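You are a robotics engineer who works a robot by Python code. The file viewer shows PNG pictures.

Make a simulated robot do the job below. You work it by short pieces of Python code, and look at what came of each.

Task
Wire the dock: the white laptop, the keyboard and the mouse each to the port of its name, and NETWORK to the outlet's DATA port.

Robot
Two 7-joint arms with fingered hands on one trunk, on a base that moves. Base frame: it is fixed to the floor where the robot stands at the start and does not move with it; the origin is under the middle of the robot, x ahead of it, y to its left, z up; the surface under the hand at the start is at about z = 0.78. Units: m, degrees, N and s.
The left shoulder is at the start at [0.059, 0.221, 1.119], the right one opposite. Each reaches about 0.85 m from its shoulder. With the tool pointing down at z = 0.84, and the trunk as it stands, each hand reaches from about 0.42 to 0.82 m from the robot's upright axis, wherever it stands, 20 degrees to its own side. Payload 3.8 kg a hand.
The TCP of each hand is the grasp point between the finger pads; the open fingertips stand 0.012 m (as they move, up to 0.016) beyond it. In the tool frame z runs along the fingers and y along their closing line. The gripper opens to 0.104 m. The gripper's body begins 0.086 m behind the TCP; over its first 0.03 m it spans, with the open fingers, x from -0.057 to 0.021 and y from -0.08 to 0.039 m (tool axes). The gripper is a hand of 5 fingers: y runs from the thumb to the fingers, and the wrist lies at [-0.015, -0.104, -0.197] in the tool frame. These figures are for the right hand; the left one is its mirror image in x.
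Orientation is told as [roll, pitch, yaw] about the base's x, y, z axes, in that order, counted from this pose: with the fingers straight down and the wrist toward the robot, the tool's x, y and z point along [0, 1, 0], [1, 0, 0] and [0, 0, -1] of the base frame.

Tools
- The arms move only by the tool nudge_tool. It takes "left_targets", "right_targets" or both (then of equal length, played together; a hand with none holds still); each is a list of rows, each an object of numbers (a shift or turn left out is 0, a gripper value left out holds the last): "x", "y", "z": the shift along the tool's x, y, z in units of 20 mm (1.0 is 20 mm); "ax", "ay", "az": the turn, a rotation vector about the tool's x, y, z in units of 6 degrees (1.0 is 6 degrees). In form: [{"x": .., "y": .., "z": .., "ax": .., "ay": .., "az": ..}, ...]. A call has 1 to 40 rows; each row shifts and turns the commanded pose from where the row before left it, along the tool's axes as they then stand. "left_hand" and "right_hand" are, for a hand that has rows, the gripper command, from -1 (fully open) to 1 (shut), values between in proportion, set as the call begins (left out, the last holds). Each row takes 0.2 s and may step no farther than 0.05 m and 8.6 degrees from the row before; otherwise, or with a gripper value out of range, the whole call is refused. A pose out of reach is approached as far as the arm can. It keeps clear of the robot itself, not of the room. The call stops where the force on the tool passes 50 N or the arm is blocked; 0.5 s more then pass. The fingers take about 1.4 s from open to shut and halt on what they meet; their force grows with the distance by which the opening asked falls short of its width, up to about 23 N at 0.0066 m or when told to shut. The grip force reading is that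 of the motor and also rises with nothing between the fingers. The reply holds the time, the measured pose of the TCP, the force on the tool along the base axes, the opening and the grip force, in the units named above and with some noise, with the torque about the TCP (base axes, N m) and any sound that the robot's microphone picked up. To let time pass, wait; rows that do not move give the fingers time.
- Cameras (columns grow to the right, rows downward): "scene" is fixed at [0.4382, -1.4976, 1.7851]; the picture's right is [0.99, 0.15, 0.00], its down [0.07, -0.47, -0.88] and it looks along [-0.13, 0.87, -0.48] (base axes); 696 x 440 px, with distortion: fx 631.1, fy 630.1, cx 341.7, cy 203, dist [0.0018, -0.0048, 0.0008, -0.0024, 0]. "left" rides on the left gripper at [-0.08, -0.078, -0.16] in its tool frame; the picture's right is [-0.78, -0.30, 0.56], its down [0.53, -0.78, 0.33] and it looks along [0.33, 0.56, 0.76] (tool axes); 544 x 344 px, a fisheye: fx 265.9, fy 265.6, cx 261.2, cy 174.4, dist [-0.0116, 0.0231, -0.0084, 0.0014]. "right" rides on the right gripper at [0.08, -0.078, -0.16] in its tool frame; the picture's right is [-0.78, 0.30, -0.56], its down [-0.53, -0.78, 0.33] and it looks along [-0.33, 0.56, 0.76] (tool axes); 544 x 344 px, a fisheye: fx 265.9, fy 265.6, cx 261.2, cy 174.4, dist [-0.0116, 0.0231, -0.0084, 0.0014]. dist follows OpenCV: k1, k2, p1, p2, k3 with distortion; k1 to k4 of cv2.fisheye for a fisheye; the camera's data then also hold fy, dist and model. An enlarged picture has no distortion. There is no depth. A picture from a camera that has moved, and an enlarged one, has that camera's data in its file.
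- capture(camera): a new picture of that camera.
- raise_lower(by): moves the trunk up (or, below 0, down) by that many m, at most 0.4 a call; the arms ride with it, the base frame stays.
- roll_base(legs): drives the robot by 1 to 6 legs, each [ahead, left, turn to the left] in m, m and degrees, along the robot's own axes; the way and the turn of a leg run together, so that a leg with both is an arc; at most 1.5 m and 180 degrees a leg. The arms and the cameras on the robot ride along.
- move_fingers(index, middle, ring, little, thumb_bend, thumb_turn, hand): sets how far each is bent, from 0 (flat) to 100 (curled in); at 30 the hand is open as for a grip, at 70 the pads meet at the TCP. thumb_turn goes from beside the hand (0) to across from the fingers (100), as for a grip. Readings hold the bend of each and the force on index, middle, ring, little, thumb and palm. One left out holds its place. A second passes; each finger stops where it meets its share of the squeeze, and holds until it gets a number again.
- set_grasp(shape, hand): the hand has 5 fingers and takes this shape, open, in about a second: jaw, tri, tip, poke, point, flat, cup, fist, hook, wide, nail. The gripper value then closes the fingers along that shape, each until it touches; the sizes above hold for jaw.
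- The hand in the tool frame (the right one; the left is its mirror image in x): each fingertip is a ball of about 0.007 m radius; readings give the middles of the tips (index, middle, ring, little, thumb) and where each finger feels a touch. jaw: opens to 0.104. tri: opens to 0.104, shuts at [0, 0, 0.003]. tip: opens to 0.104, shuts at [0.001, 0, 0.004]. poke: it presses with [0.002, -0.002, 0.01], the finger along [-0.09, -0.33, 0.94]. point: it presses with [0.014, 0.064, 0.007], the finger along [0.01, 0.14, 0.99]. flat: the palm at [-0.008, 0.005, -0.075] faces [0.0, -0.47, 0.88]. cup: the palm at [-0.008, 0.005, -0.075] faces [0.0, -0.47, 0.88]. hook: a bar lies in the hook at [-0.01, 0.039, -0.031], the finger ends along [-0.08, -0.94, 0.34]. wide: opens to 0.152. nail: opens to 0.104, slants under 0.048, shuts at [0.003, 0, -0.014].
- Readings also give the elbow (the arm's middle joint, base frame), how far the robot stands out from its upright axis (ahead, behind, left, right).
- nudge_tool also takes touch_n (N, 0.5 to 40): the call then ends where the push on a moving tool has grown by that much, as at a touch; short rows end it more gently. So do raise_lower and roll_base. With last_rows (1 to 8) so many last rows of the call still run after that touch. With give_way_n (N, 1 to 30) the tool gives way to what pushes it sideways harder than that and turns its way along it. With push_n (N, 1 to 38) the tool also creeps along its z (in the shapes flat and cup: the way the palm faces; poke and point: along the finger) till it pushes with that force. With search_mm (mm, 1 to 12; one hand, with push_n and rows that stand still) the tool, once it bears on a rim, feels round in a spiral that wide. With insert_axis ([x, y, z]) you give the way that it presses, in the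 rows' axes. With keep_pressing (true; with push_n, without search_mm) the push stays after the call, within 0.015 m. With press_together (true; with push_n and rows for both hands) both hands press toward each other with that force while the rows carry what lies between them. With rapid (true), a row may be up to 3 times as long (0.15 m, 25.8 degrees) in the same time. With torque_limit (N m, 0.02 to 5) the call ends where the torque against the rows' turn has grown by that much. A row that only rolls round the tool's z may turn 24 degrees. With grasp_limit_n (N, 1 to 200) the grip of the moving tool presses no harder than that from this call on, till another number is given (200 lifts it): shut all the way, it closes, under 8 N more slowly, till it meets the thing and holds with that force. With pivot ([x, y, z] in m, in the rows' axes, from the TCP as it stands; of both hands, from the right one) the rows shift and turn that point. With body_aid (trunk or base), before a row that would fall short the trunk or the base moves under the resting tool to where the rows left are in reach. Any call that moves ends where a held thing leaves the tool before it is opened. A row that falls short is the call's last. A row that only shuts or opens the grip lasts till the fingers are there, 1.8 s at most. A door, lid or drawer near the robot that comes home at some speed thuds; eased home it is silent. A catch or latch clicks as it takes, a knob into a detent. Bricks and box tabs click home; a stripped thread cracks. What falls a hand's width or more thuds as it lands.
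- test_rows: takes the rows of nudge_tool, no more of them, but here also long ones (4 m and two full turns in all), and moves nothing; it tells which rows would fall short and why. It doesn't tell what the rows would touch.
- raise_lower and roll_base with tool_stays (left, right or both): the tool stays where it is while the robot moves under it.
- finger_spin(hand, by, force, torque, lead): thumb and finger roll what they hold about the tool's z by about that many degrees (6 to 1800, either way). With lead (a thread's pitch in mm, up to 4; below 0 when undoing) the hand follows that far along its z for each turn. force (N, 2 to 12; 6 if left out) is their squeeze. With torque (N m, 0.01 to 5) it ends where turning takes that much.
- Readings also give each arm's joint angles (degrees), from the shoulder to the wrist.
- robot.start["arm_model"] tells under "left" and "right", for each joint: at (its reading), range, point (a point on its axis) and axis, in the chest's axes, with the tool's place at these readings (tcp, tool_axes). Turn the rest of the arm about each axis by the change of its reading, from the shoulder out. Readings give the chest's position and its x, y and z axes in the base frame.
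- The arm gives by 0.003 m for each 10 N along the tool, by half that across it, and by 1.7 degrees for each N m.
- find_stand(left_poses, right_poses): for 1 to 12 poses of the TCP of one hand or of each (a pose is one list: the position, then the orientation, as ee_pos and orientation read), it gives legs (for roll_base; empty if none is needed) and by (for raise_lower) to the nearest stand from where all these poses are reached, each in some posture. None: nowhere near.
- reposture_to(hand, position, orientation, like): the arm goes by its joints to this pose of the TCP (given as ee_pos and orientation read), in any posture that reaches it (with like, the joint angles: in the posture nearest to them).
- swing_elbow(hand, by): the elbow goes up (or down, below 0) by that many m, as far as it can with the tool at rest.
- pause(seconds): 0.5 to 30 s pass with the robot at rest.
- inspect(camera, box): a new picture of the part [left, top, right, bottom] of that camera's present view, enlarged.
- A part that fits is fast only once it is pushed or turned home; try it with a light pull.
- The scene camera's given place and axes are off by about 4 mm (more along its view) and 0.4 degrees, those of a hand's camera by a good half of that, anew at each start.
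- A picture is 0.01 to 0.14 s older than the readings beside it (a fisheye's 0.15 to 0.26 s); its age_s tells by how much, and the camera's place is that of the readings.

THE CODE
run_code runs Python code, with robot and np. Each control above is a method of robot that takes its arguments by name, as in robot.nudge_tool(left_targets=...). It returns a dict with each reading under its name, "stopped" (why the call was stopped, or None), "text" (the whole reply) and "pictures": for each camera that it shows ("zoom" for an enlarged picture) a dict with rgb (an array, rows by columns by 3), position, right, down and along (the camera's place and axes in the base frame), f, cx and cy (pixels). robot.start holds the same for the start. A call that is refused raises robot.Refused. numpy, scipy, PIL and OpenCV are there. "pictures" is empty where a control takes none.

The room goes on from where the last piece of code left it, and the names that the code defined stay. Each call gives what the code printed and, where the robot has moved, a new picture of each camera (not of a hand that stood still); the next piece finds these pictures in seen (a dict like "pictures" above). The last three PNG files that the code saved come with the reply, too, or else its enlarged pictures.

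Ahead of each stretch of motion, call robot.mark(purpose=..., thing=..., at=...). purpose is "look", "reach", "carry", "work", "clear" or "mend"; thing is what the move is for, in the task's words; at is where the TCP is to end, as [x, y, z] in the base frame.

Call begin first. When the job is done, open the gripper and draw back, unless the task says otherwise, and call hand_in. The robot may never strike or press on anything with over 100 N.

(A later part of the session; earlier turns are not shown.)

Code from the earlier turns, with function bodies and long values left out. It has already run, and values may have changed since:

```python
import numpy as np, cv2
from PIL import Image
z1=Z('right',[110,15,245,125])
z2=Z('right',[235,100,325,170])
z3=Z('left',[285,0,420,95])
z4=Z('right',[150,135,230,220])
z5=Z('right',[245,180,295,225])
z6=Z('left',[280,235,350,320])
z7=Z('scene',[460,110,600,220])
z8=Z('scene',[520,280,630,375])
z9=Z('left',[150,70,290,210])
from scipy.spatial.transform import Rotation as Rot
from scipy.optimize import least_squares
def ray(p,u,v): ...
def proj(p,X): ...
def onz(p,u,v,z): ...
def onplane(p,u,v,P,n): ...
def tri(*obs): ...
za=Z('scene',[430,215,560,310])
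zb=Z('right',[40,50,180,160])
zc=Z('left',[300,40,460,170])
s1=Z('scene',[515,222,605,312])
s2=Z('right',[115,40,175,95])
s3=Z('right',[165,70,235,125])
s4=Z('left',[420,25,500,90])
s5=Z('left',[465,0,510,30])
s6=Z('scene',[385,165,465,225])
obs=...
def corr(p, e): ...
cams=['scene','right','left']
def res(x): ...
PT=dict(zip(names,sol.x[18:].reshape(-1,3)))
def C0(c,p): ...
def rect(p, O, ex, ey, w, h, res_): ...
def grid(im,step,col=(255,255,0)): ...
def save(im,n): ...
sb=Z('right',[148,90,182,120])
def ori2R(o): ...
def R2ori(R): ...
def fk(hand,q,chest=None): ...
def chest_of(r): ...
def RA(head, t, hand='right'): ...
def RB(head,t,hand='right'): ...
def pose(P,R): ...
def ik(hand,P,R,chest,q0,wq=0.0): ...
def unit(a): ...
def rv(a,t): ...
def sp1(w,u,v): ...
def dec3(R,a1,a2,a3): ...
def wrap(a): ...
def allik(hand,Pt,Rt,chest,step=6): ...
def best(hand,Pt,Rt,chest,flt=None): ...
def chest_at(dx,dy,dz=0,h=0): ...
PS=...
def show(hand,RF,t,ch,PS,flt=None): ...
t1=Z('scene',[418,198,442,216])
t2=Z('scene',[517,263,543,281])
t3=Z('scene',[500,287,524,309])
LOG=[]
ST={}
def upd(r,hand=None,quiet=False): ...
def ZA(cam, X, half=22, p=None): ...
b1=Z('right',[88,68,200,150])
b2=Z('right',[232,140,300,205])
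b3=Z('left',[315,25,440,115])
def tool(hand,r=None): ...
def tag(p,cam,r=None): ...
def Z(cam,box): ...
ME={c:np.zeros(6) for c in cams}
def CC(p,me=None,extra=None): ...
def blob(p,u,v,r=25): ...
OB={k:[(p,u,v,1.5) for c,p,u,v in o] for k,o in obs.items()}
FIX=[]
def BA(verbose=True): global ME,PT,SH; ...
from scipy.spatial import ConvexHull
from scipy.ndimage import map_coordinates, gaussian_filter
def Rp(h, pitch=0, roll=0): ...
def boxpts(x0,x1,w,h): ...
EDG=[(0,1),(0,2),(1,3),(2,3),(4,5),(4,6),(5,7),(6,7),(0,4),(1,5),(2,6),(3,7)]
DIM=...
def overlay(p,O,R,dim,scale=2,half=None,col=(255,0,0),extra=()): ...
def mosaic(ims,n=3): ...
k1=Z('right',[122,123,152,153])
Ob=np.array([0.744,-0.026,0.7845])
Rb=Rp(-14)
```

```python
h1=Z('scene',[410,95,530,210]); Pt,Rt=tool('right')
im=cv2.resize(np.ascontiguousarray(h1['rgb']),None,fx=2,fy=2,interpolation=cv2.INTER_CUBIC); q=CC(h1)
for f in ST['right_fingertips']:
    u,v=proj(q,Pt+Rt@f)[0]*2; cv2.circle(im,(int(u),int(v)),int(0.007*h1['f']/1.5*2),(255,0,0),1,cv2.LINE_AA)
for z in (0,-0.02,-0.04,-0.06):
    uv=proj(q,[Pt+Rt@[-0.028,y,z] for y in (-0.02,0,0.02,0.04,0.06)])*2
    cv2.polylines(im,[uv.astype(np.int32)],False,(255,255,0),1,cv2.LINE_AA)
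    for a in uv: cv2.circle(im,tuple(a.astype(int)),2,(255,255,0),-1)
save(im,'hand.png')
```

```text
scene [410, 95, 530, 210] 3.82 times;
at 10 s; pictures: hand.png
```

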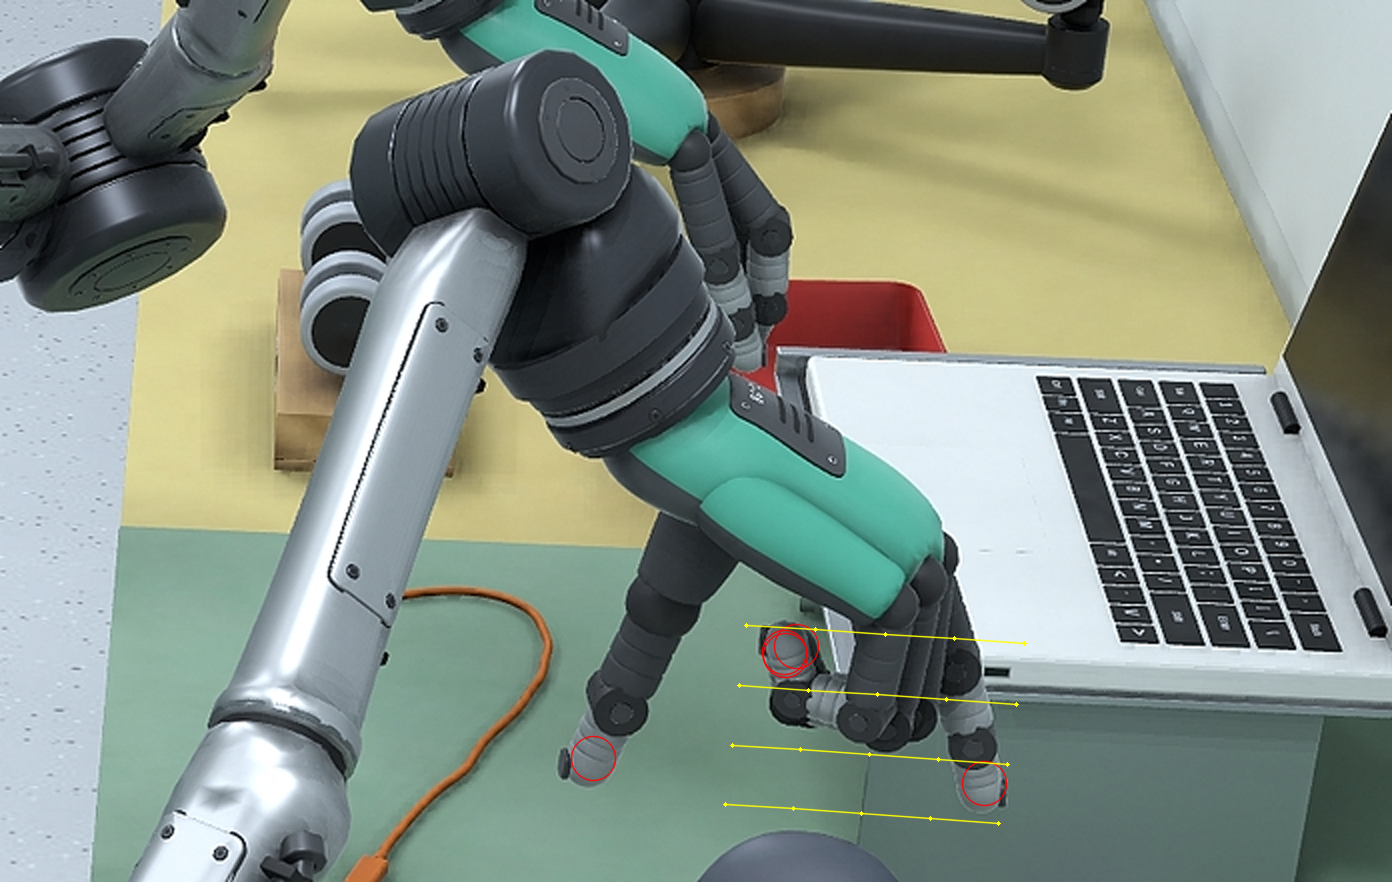

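```python
TILT=35
ch=chest_of(ST)
show('right',RA,TILT,ch,PS,lambda q:abs(q[4]+q[6])<200)
tgt=np.array([0.675,-0.012,0.895]); Rg=RA(-14,TILT)
b=best('right',tgt,Rg,ch,lambda q:abs(q[4]+q[6])<120); print(b)
robot.mark(purpose='reach',thing='mouse plug',at=[0.728,-0.022,0.792])
try:
    r=upd(robot.reposture_to(hand='right',position=tgt.tolist(),orientation=R2ori(Rg).tolist(),like=b[1].tolist()),'right'); print(r['text'][:300])
except robot.Refused as e: print('refused',e)
```

```text
black (54, array([ 78.,  31., -87.,  87.,  47., -35., -16.]), array([ 0.4 , -0.35,  1.02]))
    MOUSE (44, array([ 85.,  21., -91.,  71.,  84., -31., -56.]), array([ 0.43, -0.3 ,  1.05]))
    blue1 (27, array([ 102.,   18., -120.,   89.,   48.,  -86.,   77.]), array([ 0.44, -0.29,  1.12]))
    NET (63, array([ 78.,  40., -79.,  78.,  97., -38., -79.]), array([ 0.39, -0.39,  1.03]))
    white (41, array([ 19.,  54., -16., 103.,  54., -45., -49.]), array([ 0.22, -0.45,  0.95]))
    blue2 (20, array([ 105.,   22., -124.,  111.,   48.,  -95.,   91.]), array([ 0.44, -0.31,  1.13]))
    DATA (44, array([  65.,   39.,  -37.,   46.,   97.,  -69., -119.]), array([ 0.37, -0.39,  1.  ]))
(np.float64(37.14565806372927), array([ 69.3195,  34.7856, -64.3177, 106.8543,  45.8065, -58.8138,
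       -20.4535]), array([ 0.3853, -0.3658,  1.0013]))
right t 14.6 stop None pos [0.6752, -0.0119, 0.8938] ori [-34.9, -0.3, 75.9] F [0.1, -0.6, 0.0] T [-0.02, 0.0, -0.01] open 0.0975 grip 0.0 ff [0.0, 0.0, 0.1, 0.0, 0.0, 0.0] q [68.4, 34.6, -63.2, 107.1, 45.5, -59.3, -20.8]
time_s: 14.6
left_ee_pos: [0.5144, 0.2329, 1.0603]
left_orientation: [-0.1, 0.0, 0.0]
left_ft_force: [0.4, 0.5, 0.8]
left_ft_torque: [-0.02, -0.02, 0.02]
left_opening: 0.1038
left_gripper_force: 0.1
left_shape: jaw
left_bend: [30.0, 30.0, 30.0, 30.0, 30.0, 97.0]
left_finger forces: [0.1, 0.1, 0.0, 0
at 15 s; pictures: scene, right
```

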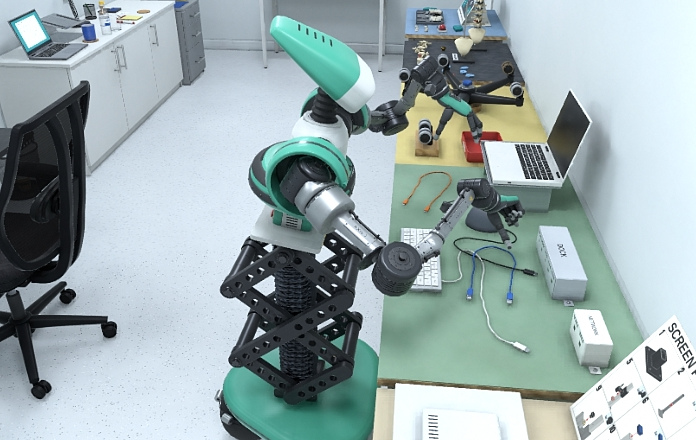

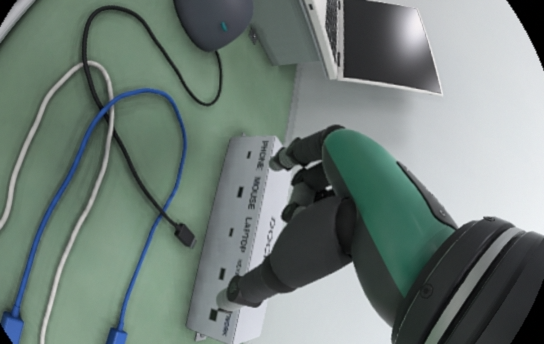

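```python
c1=Z('right',[205,140,290,245]); c2=Z('right',[185,235,275,335]); c3=Z('right',[158,208,212,262])
for p_ in (c1,c2):
    for k in ('PHONE','MOUSE','LAPTOP','KEYB','NET'): print(k,proj(CC(p_),PT[k])[0])
    for i in (0,4): print(i,proj(CC(p_),p_['tP']+p_['tR']@ST['right_fingertips'][i])[0])
print(ST['right_fingertips'])
```

```text
right [205, 140, 290, 245] 5.00 times;
right [185, 235, 275, 335] 4.23 times;
right [158, 208, 212, 262] 7.63 times;
PHONE [293.3873  79.2365]
MOUSE [250.6531 264.2672]
LAPTOP [203.2071 469.6816]
KEYB [150.2403 699.055 ]
NET [ 90.7449 956.802 ]
0 [435.4432 135.517 ]
4 [179.1064 881.6935]
PHONE [ 386.268  -343.2107]
MOUSE [ 350.0721 -186.5053]
LAPTOP [309.8836 -12.5287]
KEYB [265.0165 181.7498]
NET [214.6162 400.073 ]
0 [ 506.5398 -295.3917]
4 [289.3813 336.7844]
[[0.0004, 0.0582, 0.002], [-0.0089, -0.0038, -0.0466], [-0.0255, -0.0081, -0.0564], [-0.0364, -0.0079, -0.0606], [0.0004, -0.0596, 0.0018]]
at 18 s; pictures: 042_zoom.png, 043_zoom.png, 044_zoom.png
```

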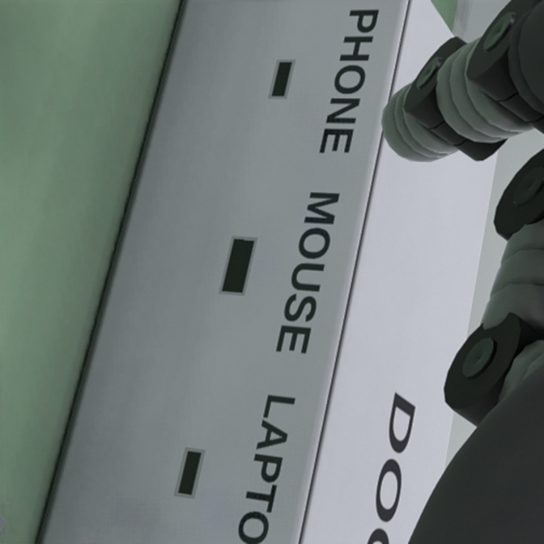

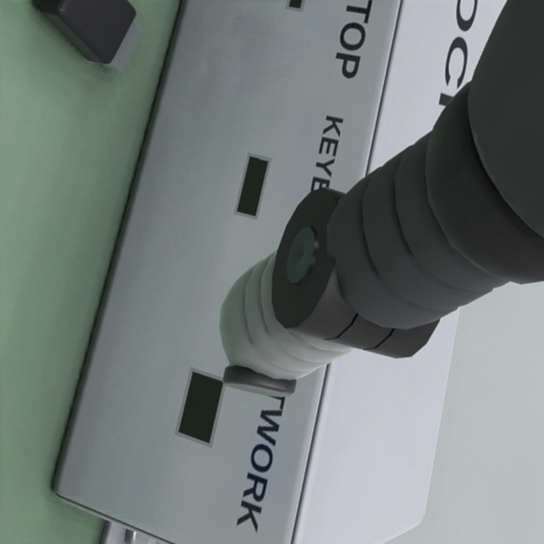

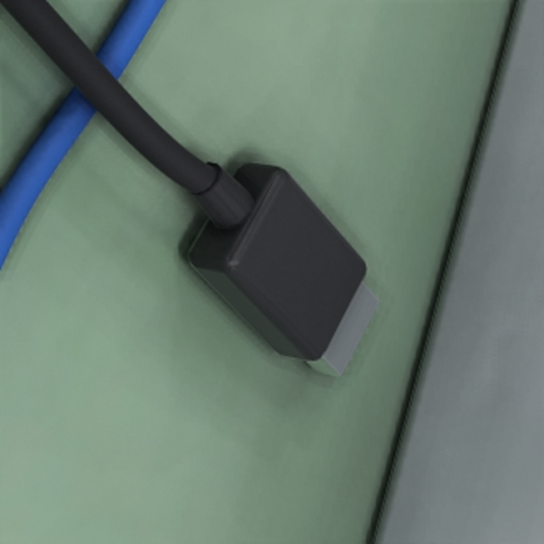

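```python
def addport(k,p,u,v,r=40,s=0.6):
    a,b=blob(p,u,v,r); print(k,round(a,1),round(b,1)); OB[k].append((p,a,b,s))
addport('PHONE',c1,282,79);addport('MOUSE',c1,238,265);addport('LAPTOP',c1,190,472);addport('KEYB',c2,253,186);addport('NET',c2,202,406,50)
BA()
def CS(p):
    return CC(p,None,SH.get(p['shot']))
ims=[]
for p_,i in ((c1,0),(c2,4)):
    X=p_['tP']+p_['tR']@ST['right_fingertips'][i]; q=CC(p_); u,v=proj(q,X)[0]; rad=0.007*q['f']/((X-q['position'])@q['along'])
    im=p_['rgb'].copy(); cv2.circle(im,(int(u*16),int(v*16)),int(rad*16),(255,0,0),1,cv2.LINE_AA,4); ims.append(im)
save(mosaic(ims),'tips.png')
# rounded plug model
_d=np.array([[np.cos(a)*np.cos(b),np.sin(a)*np.cos(b),np.sin(b)] for a in np.radians(np.arange(0,360,15)) for b in np.radians(np.arange(-75,76,15))]+[[0,0,1],[0,0,-1]])
def bodypts(dim,r=0.0015):
    B=boxpts(-dim[0]+r,-r,dim[1]-2*r,dim[2]-2*r); return (B[:,None]+r*_d[None]).reshape(-1,3)
def tippts(dim,c=0.0008,cl=0.0015):
    return np.vstack([boxpts(0,dim[3]-cl,dim[4],dim[5]),boxpts(dim[3],dim[3],dim[4]-2*c,dim[5]-2*c)[:4]])
def hullsamples(q,O,R,fn,dim,step=5):
    M=fn(dim); uv=proj(q,O+M@R.T); h=ConvexHull(uv).vertices; out=[]; acc=0
    for a,b in zip(h,np.roll(h,-1)):
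        d=uv[b]-uv[a]; l=np.linalg.norm(d); n=np.array([d[1],-d[0]])/max(l,1e-9)
        while acc<l: s=acc/l; out.append((a,b,s,*(uv[a]+s*d),*n)); acc+=step
        acc-=l
    return np.array(out),uv[h]
def inside(poly,pts,m=0): 
    poly=poly.astype(np.float32); return np.array([cv2.pointPolygonTest(poly,(float(x),float(y)),True)>-m for x,y in pts])
def draw(p,O,R,dim,scale=2,half=260,extra=(),q=None,gain=1.0):
    q=q or CS(p); im=cv2.resize(np.ascontiguousarray(p['rgb']),None,fx=scale,fy=scale,interpolation=cv2.INTER_CUBIC)
    if gain!=1: im=(255*(im/255.)**(1/gain)).astype(np.uint8)
    px=lambda uv:((uv+0.5)*scale-0.5)
    for fn in (bodypts,tippts):
        _,hp=hullsamples(q,O,R,fn,dim); cv2.polylines(im,[(px(hp)*16).astype(np.int32)],True,(255,0,0),1,cv2.LINE_AA,4)
    for poly in extra: cv2.polylines(im,[(px(proj(q,poly))*16).astype(np.int32)],True,(255,255,0),1,cv2.LINE_AA,4)
    if half:
        c=np.clip(px(proj(q,O+R@[-0.006,0,0])[0]).astype(int),0,[im.shape[1],im.shape[0]]); im=cv2.copyMakeBorder(im,half,half,half,half,0); im=im[c[1]:c[1]+2*half,c[0]:c[0]+2*half]
    return im
def fitplug(views,x0,dim,fitdim=False,prior=None,rng=(10,6,4,3,3),masks=None,shift=0):
    x=np.r_[x0,dim].astype(float); x00=x.copy(); pr=np.array(prior if prior is not None else [.003,.003,.003,5,5,5])
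    sig=np.r_[pr,[.001]*6 if fitdim else [1e-6]*6]
    G=[]
    for p in views:
        lab=cv2.cvtColor(np.ascontiguousarray(p['rgb']),cv2.COLOR_RGB2LAB).astype(float)*[1,2.5,2.5]; G.append(gaussian_filter(lab,(0.8,0.8,0)))
    sh=np.zeros((len(views),2))
    for rg in rng:
        O,R,dm=x[:3],Rp(*x[3:6]),x[6:]; data=[]
        for j,(p,g) in enumerate(zip(views,G)):
            q=CS(p); sb_,hb=hullsamples(q,O,R,bodypts,dm); st_,ht=hullsamples(q,O,R,tippts,dm)
            cab=proj(q,O+boxpts(-dm[0]-0.02,-dm[0],0.008,0.007)@R.T); cab=cab[ConvexHull(cab).vertices]
            front=(q['position']-O)@R[:,0]>0
            kb=~inside(cab,sb_[:,3:5]); 
            if front: kb&=~inside(ht,sb_[:,3:5],2)
            kt=~inside(hb,st_[:,3:5],3)
            for fn,s in ((bodypts,sb_[kb]),(tippts,st_[kt])):
                if not len(s): continue
                if masks and masks[j] is not None:
                    for poly in masks[j]: s=s[~inside(np.array(poly),s[:,3:5],3)] if len(s) else s
                if not len(s): continue
                ts=np.arange(-rg-1,rg+1.01,0.25); pts=s[:,None,3:5]+sh[j]+ts[None,:,None]*s[:,None,5:7]
                val=np.stack([map_coordinates(g[...,c],[pts[...,1],pts[...,0]],order=1,mode='nearest') for c in range(3)],-1)
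                gr=np.linalg.norm(val[:,8:]-val[:,:-8],axis=2); tt=ts[4:-4]; i=(gr*np.exp(-(tt/rg)**2*0.5)).argmax(1); mg=gr[np.arange(len(s)),i]
                ok=mg>6; e=s[:,3:5]+sh[j]+tt[i][:,None]*s[:,5:7]
                data.append((j,q,fn,s[ok],e[ok]))
        def res(y):
            O,R,dm=y[:3],Rp(*y[3:6]),y[6:12]; shh=y[12:].reshape(-1,2); r=[(y[:12]-x00)/sig*2,y[12:]/max(shift,1e-3)*2]
            for j,q,fn,s,e in data:
                if not len(s): continue
                M=fn(dm); X=M[s[:,0].astype(int)]*(1-s[:,2:3])+M[s[:,1].astype(int)]*s[:,2:3]
                r.append(((proj(q,O+X@R.T)+shh[j]-e)*s[:,5:7]).sum(1))
            return np.concatenate(r)
        so=least_squares(res,np.r_[x,sh.ravel()],loss='soft_l1',x_scale=np.r_[sig,np.ones(sh.size)*max(shift,1e-3)]); x=so.x[:12]; sh=so.x[12:].reshape(-1,2)
    print('fit',x[:3],x[3:6].round(1),(x[6:]*1000).round(1),'med px',np.median(np.abs(so.fun[12:])).round(2),'n',len(so.fun),'shift',sh.round(1).tolist())
    return x
xb=fitplug([c3,k1,sb,t2],[0.7435,-0.026,0.784,-14,-3,0],[0.026,0.015,0.0085,0.010,0.012,0.0045],True,shift=2)
save(mosaic([draw(p_,xb[:3],Rp(*xb[3:6]),xb[6:]) for p_ in (c3,k1,t2)]),'ov.png')
```

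```text
PHONE 281.4 78.7
MOUSE 237.7 265.5
LAPTOP 189.2 472.5
KEYB 252.1 185.9
NET 207.6 400.6
  big KEYB right [ 0.503  -1.9183]
  big NET right [-6.0648  1.8176]
cost 34.76666646805717
scene [-0.4276 -3.2727 -1.7225] [-0.3857 -0.0175 -0.1617]
right [1.6268 0.6738 1.8257] [ 0.0496 -0.2965 -0.2128]
left [-0.9226 -1.5882 -1.9374] [ 0.0108 -0.1266  0.1606]
PHONE [0.7664 0.0955 0.8145]
MOUSE [0.7685 0.0453 0.8145]
LAPTOP [ 0.7706 -0.0049  0.8145]
KEYB [ 0.7728 -0.055   0.8145]
NET [ 0.7749 -0.105   0.8145]
VOICE [ 0.8025 -0.2867  0.8149]
DATA [ 0.8049 -0.3429  0.8149]
lport [0.689  0.2915 0.8937]
dTFR [ 0.7778 -0.1334  0.8442]
dBFR [ 0.7784 -0.134   0.7778]
dock heading 2.4357687103724315 0.20068005416830176
outlet heading 2.4289068165684435 0.05623626836609174
fit [ 0.7431 -0.0286  0.7854] [-14.5  -9.1   2.3] [28.7 14.9  7.2  9.1 11.3  5.1] med px 0.58 n 297 shift [[0.6, 1.2], [-6.2, 3.7], [-6.7, 6.7], [8.5, -0.4]]
at 18 s; pictures: tips.png, ov.png
```

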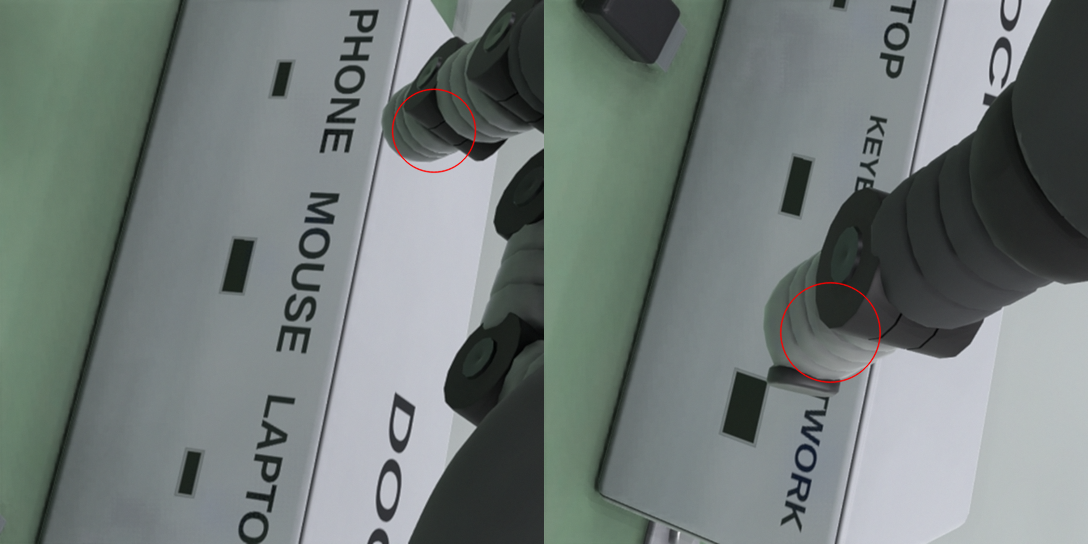

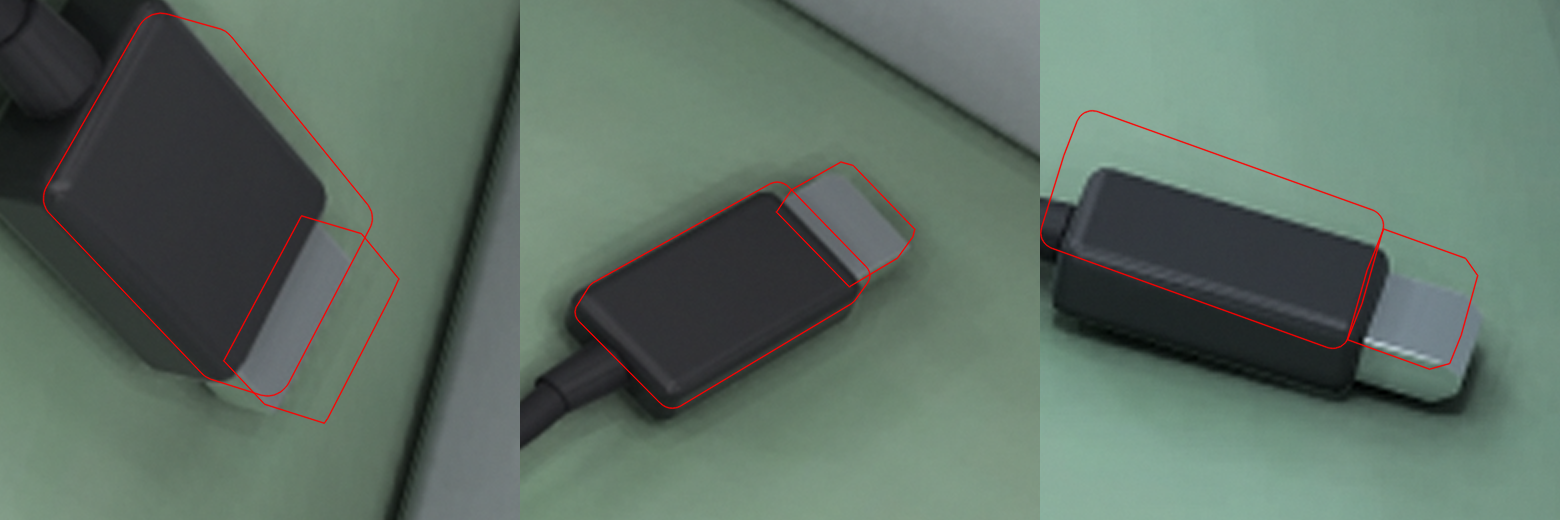

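```python
OB['NET'][-1]=(c2,201.5,405.5,1.0)
FIX=[(c1,np.array([0.0004,0.0582,0.002]),423,121,4),(c2,np.array([0.0002,-0.0592,0.002]),271,322,5)]
BA()
xb=fitplug([c3,k1,sb,t2],[0.7425,-0.0285,0.7815,-14,-3,0],[0.026,0.015,0.0085,0.010,0.012,0.0045],True,shift=2,rng=(20,12,8,4,3))
save(mosaic([draw(p_,xb[:3],Rp(*xb[3:6]),xb[6:]) for p_ in (c3,k1,t2)]),'ov.png')
```

```text
fix right [0.6747 2.6993]
  fix right [ 5.2583 -2.2708]
cost 20.63215223926019
scene [-0.9142 -1.6578 -1.5525] [-0.3699 -0.009  -0.1718]
right [-0.5339 -0.2563  1.0123] [-0.0392 -0.1872 -0.2636]
left [-2.7204 -1.8395 -3.6827] [ 0.0125 -0.0808  0.155 ]
PHONE [0.7654 0.0941 0.8169]
MOUSE [0.7675 0.0441 0.8169]
LAPTOP [ 0.7696 -0.006   0.8169]
KEYB [ 0.7717 -0.056   0.8169]
NET [ 0.7738 -0.106   0.8169]
VOICE [ 0.8014 -0.2871  0.8171]
DATA [ 0.8038 -0.3431  0.8171]
lport [0.6882 0.2898 0.8961]
dTFR [ 0.7768 -0.1343  0.8465]
dBFR [ 0.7774 -0.1348  0.7803]
dock heading 2.3945675099520645 0.2003445519392944
outlet heading 2.4178391461883866 0.05604631391949133
fit [ 0.7431 -0.0289  0.7825] [-17.1  -1.7   0.3] [27.4 15.5  9.4  9.  12.   4.4] med px 0.45 n 415 shift [[-0.6, -0.5], [0.6, 0.2], [-0.6, -0.1], [1.7, -0.9]]
at 18 s; pictures: ov.png
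```

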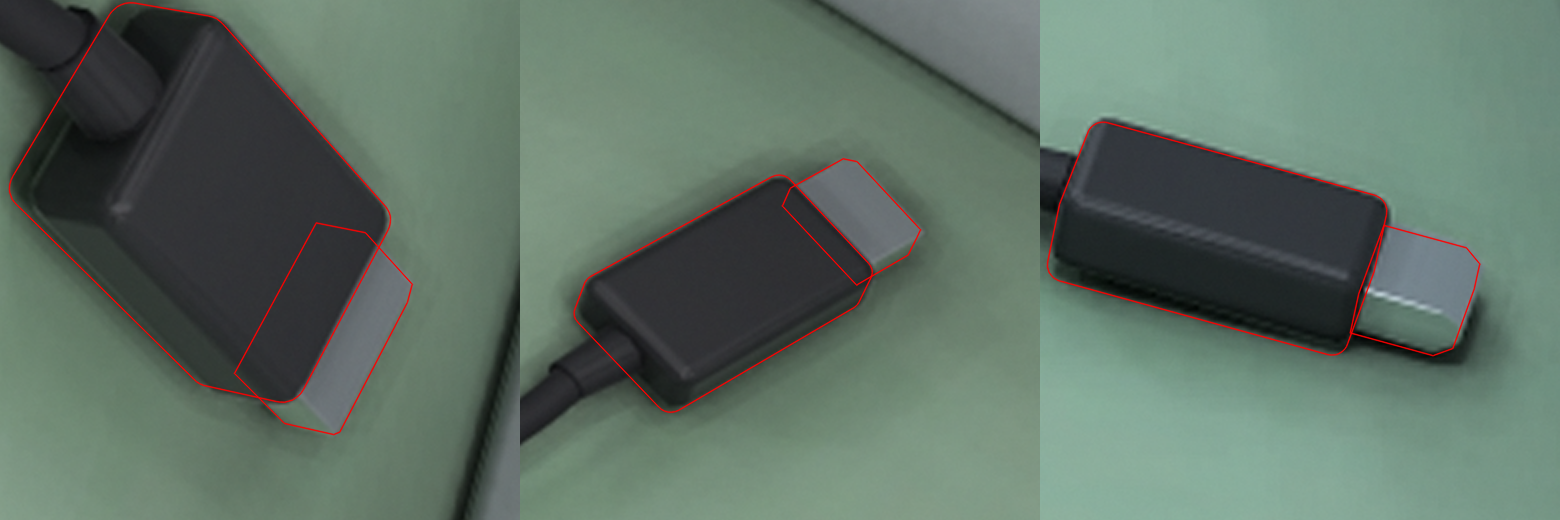

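```python
from scipy.spatial.transform import Slerp
from scipy.interpolate import CubicSpline, PchipInterpolator
def to_rows(P0,R0_,poses):
    rows=[]; Pc,Rc=P0,R0_
    for Pn,Rn in poses:
        d=Rc.T@(Pn-Pc)/0.02; a=np.degrees(Rot.from_matrix(Rc.T@Rn).as_rotvec())/6
        rows.append({k:float(v) for k,v in zip(('x','y','z','ax','ay','az'),np.r_[d,a])}); Pc,Rc=Pn,Rn
    return rows
def path(P0,R0_,wps,v=0.03,w=7.0,nmin=2):
    # smooth path through waypoints; v m per row, w degrees per row at most
    Ps=[P0]+[np.array(p,float) for p,_ in wps]; Rs=[R0_]+[r for _,r in wps]
    seg=[max(np.linalg.norm(Ps[i+1]-Ps[i])/v,np.degrees(Rot.from_matrix(Rs[i].T@Rs[i+1]).magnitude())/w,1e-3) for i in range(len(wps))]
    s=np.r_[0,np.cumsum(seg)]; sp=PchipInterpolator(s,np.array(Ps)) if len(s)>2 else (lambda x:Ps[0]+(Ps[1]-Ps[0])*x/s[-1]); sl=Slerp(s,Rot.from_matrix(np.array(Rs)))
    n=max(nmin,int(np.ceil(s[-1]))+(2 if s[-1]>2 else 0))
    while True:
        wt=np.minimum(np.minimum(np.arange(n)+0.8,n-np.arange(n)-0.3)/2.0,1); u=np.minimum(np.cumsum(wt)/wt.sum()*s[-1],s[-1])
        poses=[(np.array(sp(x)),sl(x).as_matrix()) for x in u]; rows=to_rows(P0,R0_,poses)
        if max(np.hypot(np.hypot(r['x'],r['y']),r['z']) for r in rows)<2.4 and max(np.hypot(np.hypot(r['ax'],r['ay']),r['az']) for r in rows)<1.4: return rows,poses
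        n+=1
def gv(op): return float(np.clip(1-2*op/0.104,-1,1))
def go(hand,wps,v=0.03,w=7.0,grip=None,still=0,test=False,nmin=2,start=None,**kw):
    P0,R0_=start or tool(hand); rows,poses=path(P0,R0_,wps,v,w,nmin); rows+=[{} for _ in range(still)]
    if test:
        r=robot.test_rows(**{hand+'_targets':rows}); print(len(rows),r['text']); return poses
    a={hand+'_targets':rows}
    if grip is not None: a[hand+'_hand']=grip
    r=upd(robot.nudge_tool(**a,**kw),hand); Pm,Rm=tool(hand)
    print('  rows',len(rows),'err mm',((Pm-poses[-1][0])*1000).round(1),'deg',np.degrees(Rot.from_matrix(Rm@poses[-1][1].T).as_rotvec()).round(2))
    ex=[l for l in r['text'].split('\n') if not l.startswith(('left_','right_','time_s','trunk','robot x','stands','chest'))]+[l for l in r['text'].split('\n') if 'touch' in l]
    if ex: print('  ',ex)
    return r
def tips(hand,r=None):
    r=r or ST; Pt,Rt=tool(hand,r); f=np.array(r[hand+'_fingertips'])[[0,4]]; return f,Pt+f@Rt.T
def hd(h): return np.array([np.cos(np.radians(h)),np.sin(np.radians(h)),0])
TZ=0.7797
Rg=RA(-16.5,TILT); Gb=xb[:3]-0.017*hd(-16.5); Gb[2]=TZ+0.007; print(Gb)
tgt=Gb+[0,0,0.016]-Rg@[0.0005,0,0.007]
go('right',[(tgt,Rg)],test=True)
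r=go('right',[(tgt,Rg)],v=0.02,grip=gv(0.023)); print(tips('right'))
```

```text
[ 0.7268 -0.0241  0.7867]
6 every row is in reach
right fingertips at the last pose, as now bent (base frame): [[0.741, 0.032, 0.808], [0.703, -0.022, 0.854], [0.71, -0.028, 0.87], [0.715, -0.03, 0.881], [0.707, -0.082, 0.809]]
right t 21.9 stop None pos [0.7233, -0.0233, 0.8089] ori [-34.9, 0.3, 73.8] F [-0.8, -1.0, -0.2] T [0.02, 0.0, 0.02] open 0.0236 grip 0.0 ff [0.0, 0.1, 0.1, 0.0, 0.1, 0.1] q [63.9, 29.9, -66.0, 91.4, 41.8, -47.9, -25.9]
  rows 7 err mm [-0.  -0.3  0.2] deg [-0.26  0.18  0.3 ]
   ["right joints allow a turn about the tool's z of: [130.0, -160.0]"]
(array([[-0.0001,  0.0173,  0.0041],
       [-0.0004, -0.0213,  0.0036]]), array([[ 0.7305, -0.0074,  0.8055],
       [ 0.7196, -0.0444,  0.8063]]))
at 22 s; pictures: scene, right
```

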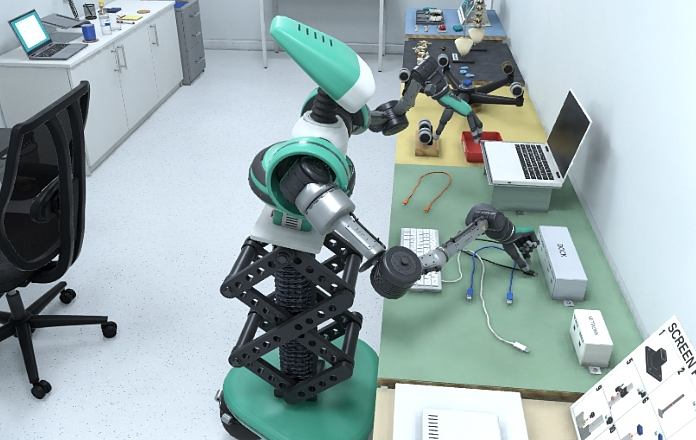

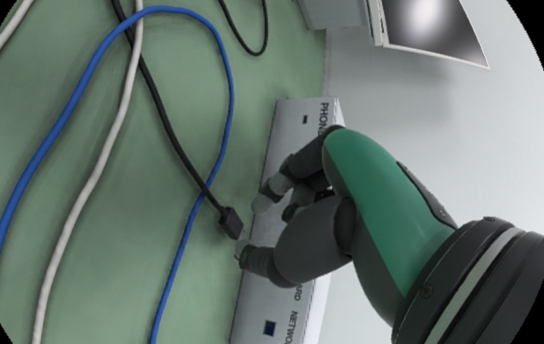

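```python
d1=Z('right',[205,180,285,270]); d2=Z('scene',[505,245,550,285]); d3=Z('right',[245,305,300,344])
def tipcirc(p,hand,im=None,scale=1):
    im=p['rgb'].copy() if im is None else im; q=CC(p)
    for X in tips(hand)[1]:
        u,v=(proj(q,X)[0]+0.5)*scale-0.5; rad=scale*0.007*q['f']/((X-q['position'])@q['along']); cv2.circle(im,(int(u*16),int(v*16)),int(rad*16),(0,255,255),1,cv2.LINE_AA,4)
    return im
DA=[0.027,0.0155,0.008,0.009,0.012,0.0045]
save(mosaic([tipcirc(p_,'right',draw(p_,xb[:3],Rp(*xb[3:6]),xb[6:],1,None)) for p_ in (d1,d2)]+[d3['rgb']]),'ov.png')
print(proj(CC(d3),PT['NET']))
```

```text
right [205, 180, 285, 270] 5.65 times;
scene [505, 245, 550, 285] 10.99 times
right [245, 305, 300, 344] 7.63 times;
[[237.1712 294.4708]]
at 22 s; pictures: none, as the robot has not moved
```

View /workdir/runs/start0/ov.png

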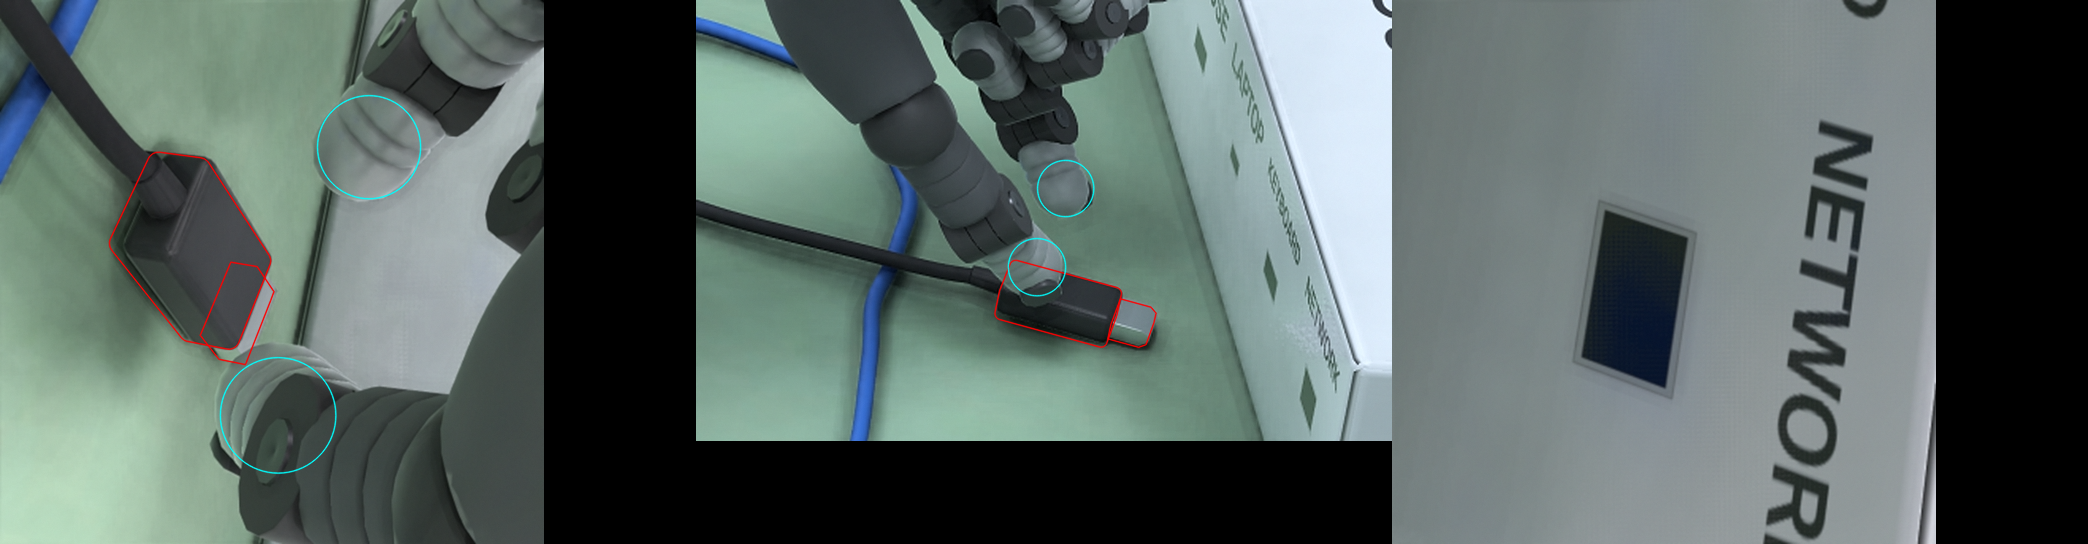

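```python
_n=[0]
def save(im,n):
    _n[0]+=1
    if im.shape[1]>1600: im=cv2.resize(im,None,fx=1600/im.shape[1],fy=1600/im.shape[1],interpolation=cv2.INTER_AREA)
    Image.fromarray(im).save('v%03d_%s'%(_n[0],n))
def send(hand,poses,start=None,grip=None,still=0,**kw):
    P0,R0_=start or tool(hand); rows=to_rows(P0,R0_,poses)+[{} for _ in range(still)]
    a={hand+'_targets':rows}
    if grip is not None: a[hand+'_hand']=grip
    r=upd(robot.nudge_tool(**a,**kw),hand); Pm,Rm=tool(hand)
    if poses: print('  rows',len(rows),'err mm',((Pm-poses[-1][0])*1000).round(1),'deg',np.degrees(Rot.from_matrix(Rm@poses[-1][1].T).as_rotvec()).round(2))
    ex=[l for l in r['text'].split('\n') if not l.startswith(('left_','right_','time_s','trunk','robot x','stands','chest','left joints','right joints'))]+[l for l in r['text'].split('\n') if l.startswith(hand+'_') and ('touch' in l or 'mean' in l)]
    if ex: print('  ',ex)
    return r
def descend(hand,G,Rg,off,touch=2.0,extra=0.002):
    T=G-Rg@off; P0,R0_=tool(hand)
    _,poses=path(P0,R0_,[(T+[0,0,0.002],Rg)],v=0.005,w=2)
    z=0.002
    while z>-extra+1e-6: z-=0.0005; poses.append((T+[0,0,z],Rg))
    return send(hand,poses,touch_n=touch)
r=descend('right',Gb,Rg,np.array([0,-0.0015,0.004])); print(tips('right'))
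d1=Z('right',[215,180,295,270]); d2=Z('scene',[505,245,550,285])
save(mosaic([tipcirc(p_,'right',draw(p_,xb[:3],Rp(*xb[3:6]),xb[6:],1,None)) for p_ in (d1,d2)]),'ov.png')
```

```text
right t 24.7 stop stopped in row 12 (right hand): the force on the tool changed by as much as was asked; the commanded pose now lies on the row's line, as far along as the tool got pos [0.7243, -0.0208, 0.7923] ori [-35.4, 0.1, 73.1] F [-0.6, 0.5, 0.1] T [0.02, 0.01, -0.02] open 0.0234 grip 0.1 ff [0.1, 0.1, 0.0, 0.0, 0.6, 0.1] q [62.3, 29.1, -66.5, 89.7, 39.2, -45.9, -25.1]
  rows 14 err mm [-0.7  1.2  4.3] deg [-0.21 -0.35 -0.4 ]
   ["stopped in row 12 (right hand): the force on the tool changed by as much as was asked; the commanded pose now lies on the row's line, as far along as the tool got", 'right_touch: [-, -, -, -, [0.0043, -0.0221, 0.0116]]']
(array([[ 0.0008,  0.0188,  0.004 ],
       [ 0.0001, -0.0189,  0.003 ]]), array([[ 0.7314, -0.0033,  0.7885],
       [ 0.7204, -0.0394,  0.7898]]))
right [215, 180, 295, 270] 5.68 times;
scene [505, 245, 550, 285] 10.99 times
at 25 s; pictures: scene, right, v001_ov.png
```

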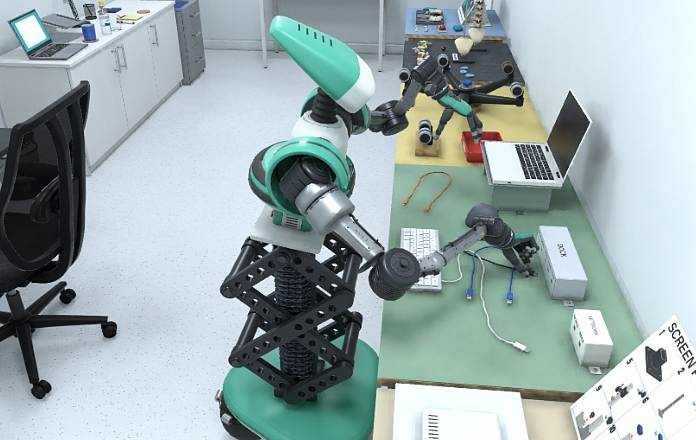

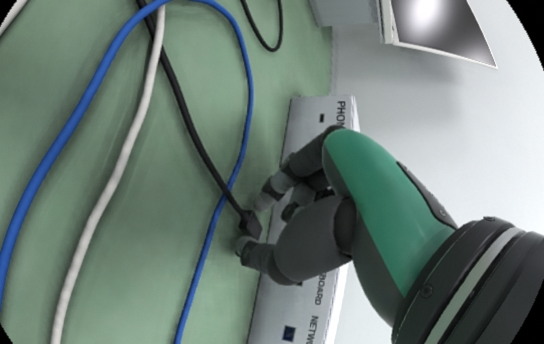

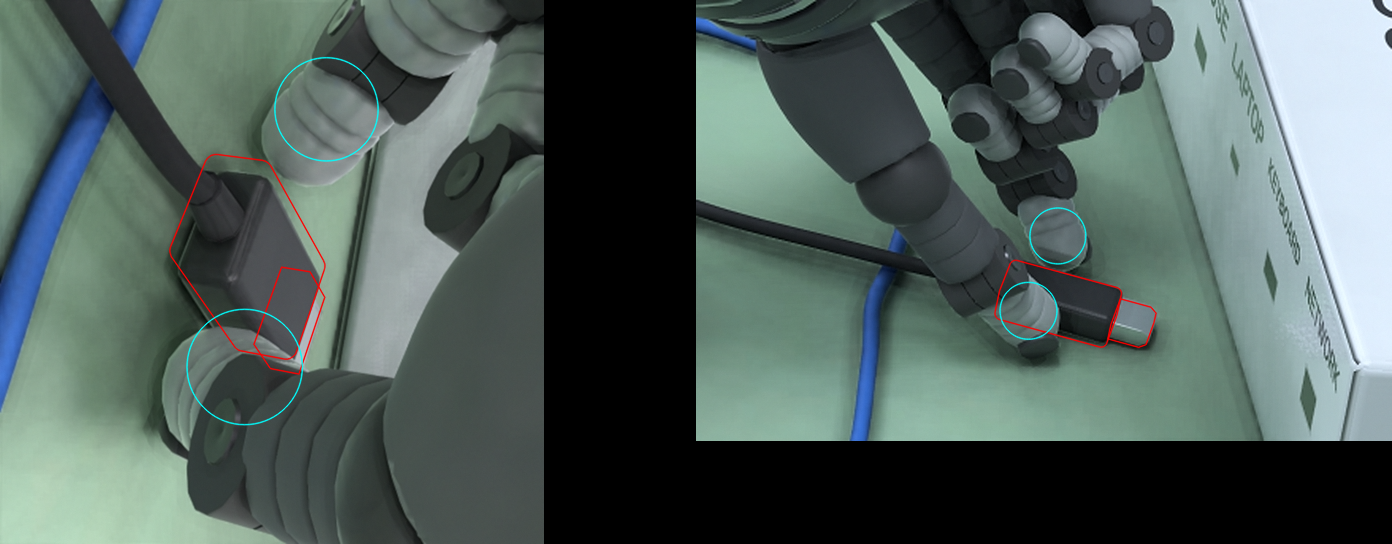

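```python
r=robot.capture(camera='right'); print(r.keys(),r['text']); pc=r['pictures']['right']
print(pc['position'],d1['position'],LOG[-1]['pictures']['right']['position'],seen['right']['position'])
Pt,Rt=tool('right'); print(Pt+Rt@[0.08,-0.078,-0.16])
for L_ in LOG[2:]+[robot.start]:
    if 'right' in L_['pictures']:
        p_=L_['pictures']['right']; Pt,Rt=tool('right',L_); print(Rt.T@(p_['position']-Pt),Rt.T@p_['right'],Rt.T@p_['down'],Rt.T@p_['along'])
d1b=Z('right',[215,180,295,270]); print(d1b['position'],d1b['along'],d1['along'])
save(mosaic([tipcirc(p_,'right',draw(p_,xb[:3],Rp(*xb[3:6]),xb[6:],1,None)) for p_ in (d1,d1b)]),'ov.png')
```

```text
dict_keys(['stopped', 'text', 'taken', 'pictures']) taken
Traceback (most recent call last):
  File "code26", line 3, in <module>
    print(pc['position'],d1['position'],LOG[-1]['pictures']['right']['position'],seen['right']['position'])
                                        ~~~~~~~~~~~~~~~~~~~^^^^^^^^^
KeyError: 'right'
at 25 s; pictures: none, as the robot has not moved
```

```python
print(pc['position'],d1['position'],seen['right']['position'],pc['age_s'],d1['age_s'])
Pt,Rt=tool('right'); print(Pt+Rt@[0.08,-0.078,-0.16])
def camT(p_,Pt,Rt): return Rt.T@(p_['position']-Pt),Rt.T@np.stack([p_['right'],p_['down'],p_['along']],1)
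for h in ('right','left'): print(camT(robot.start['pictures'][h],*tool(h,robot.start)))
print(camT(pc,Pt,Rt))
d1b=Z('right',[215,180,295,270]); print(d1b['position'],d1b['along'],d1['along'])
save(mosaic([tipcirc(p_,'right',draw(p_,xb[:3],Rp(*xb[3:6]),xb[6:],1,None)) for p_ in (d1,d1b)]),'ov.png')
```

```text
[ 0.5497 -0.0521  0.8739] [ 0.5497 -0.0521  0.8739] [ 0.5497 -0.0521  0.8739] 0.195 0.195
[ 0.5506 -0.0494  0.8765]
(array([ 0.0803, -0.0783, -0.1585]), array([[-0.7764, -0.5336, -0.3354],
       [ 0.2951, -0.778 ,  0.5547],
       [-0.5569,  0.3317,  0.7615]]))
(array([-0.0805, -0.0782, -0.1594]), array([[-0.7749,  0.5348,  0.3367],
       [-0.2954, -0.7776,  0.555 ],
       [ 0.5587,  0.3306,  0.7606]]))
(array([ 0.0816, -0.0808, -0.1579]), array([[-0.7776, -0.5331, -0.3333],
       [ 0.2956, -0.7778,  0.5546],
       [-0.5549,  0.3328,  0.7623]]))
right [215, 180, 295, 270] 5.68 times;
[ 0.5497 -0.0521  0.8739] [ 0.8435  0.3226 -0.4293] [ 0.8435  0.3226 -0.4293]
at 25 s; pictures: v002_ov.png
```

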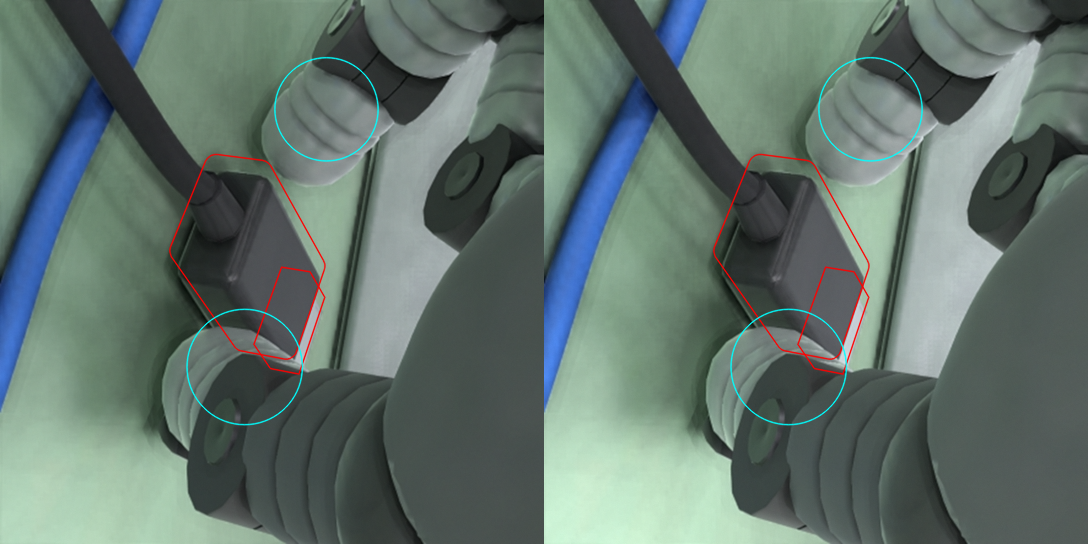

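```python
CAMT={h:camT(robot.start['pictures'][h],*tool(h,robot.start)) for h in ('right','left')}
r=upd(robot.pause(seconds=0.5),'right'); print(tips('right'),r.get('right_touch'))
pc=robot.capture(camera='right')['pictures']['right']; print(camT(pc,*tool('right')))
d1b=Z('right',[215,180,295,270]); d2=Z('scene',[505,245,550,285])
save(mosaic([tipcirc(p_,'right',draw(p_,xb[:3],Rp(*xb[3:6]),xb[6:],1,None)) for p_ in (d1b,d2)]),'ov.png')
```

```text
right t 25.2 stop None pos [0.7242, -0.0206, 0.7927] ori [-35.4, 0.1, 73.1] F [-0.8, 0.4, 0.0] T [-0.01, 0.01, 0.01] open 0.021 grip 0.0 ff [0.0, 0.1, 0.0, 0.0, 0.9, 0.0] q [62.3, 29.1, -66.5, 89.7, 39.2, -45.9, -25.1]
(array([[ 0.0008,  0.0188,  0.004 ],
       [ 0.0001, -0.0189,  0.003 ]]), array([[ 0.7313, -0.0031,  0.7889],
       [ 0.7203, -0.0392,  0.7902]])) [None, None, None, None, [0.003, -0.0231, 0.0128]]
(array([ 0.0815, -0.0808, -0.1578]), array([[-0.7774, -0.5332, -0.3335],
       [ 0.2956, -0.7778,  0.5546],
       [-0.5551,  0.3326,  0.7623]]))
right [215, 180, 295, 270] 5.68 times;
scene [505, 245, 550, 285] 10.99 times
at 25 s; pictures: scene, v003_ov.png
```

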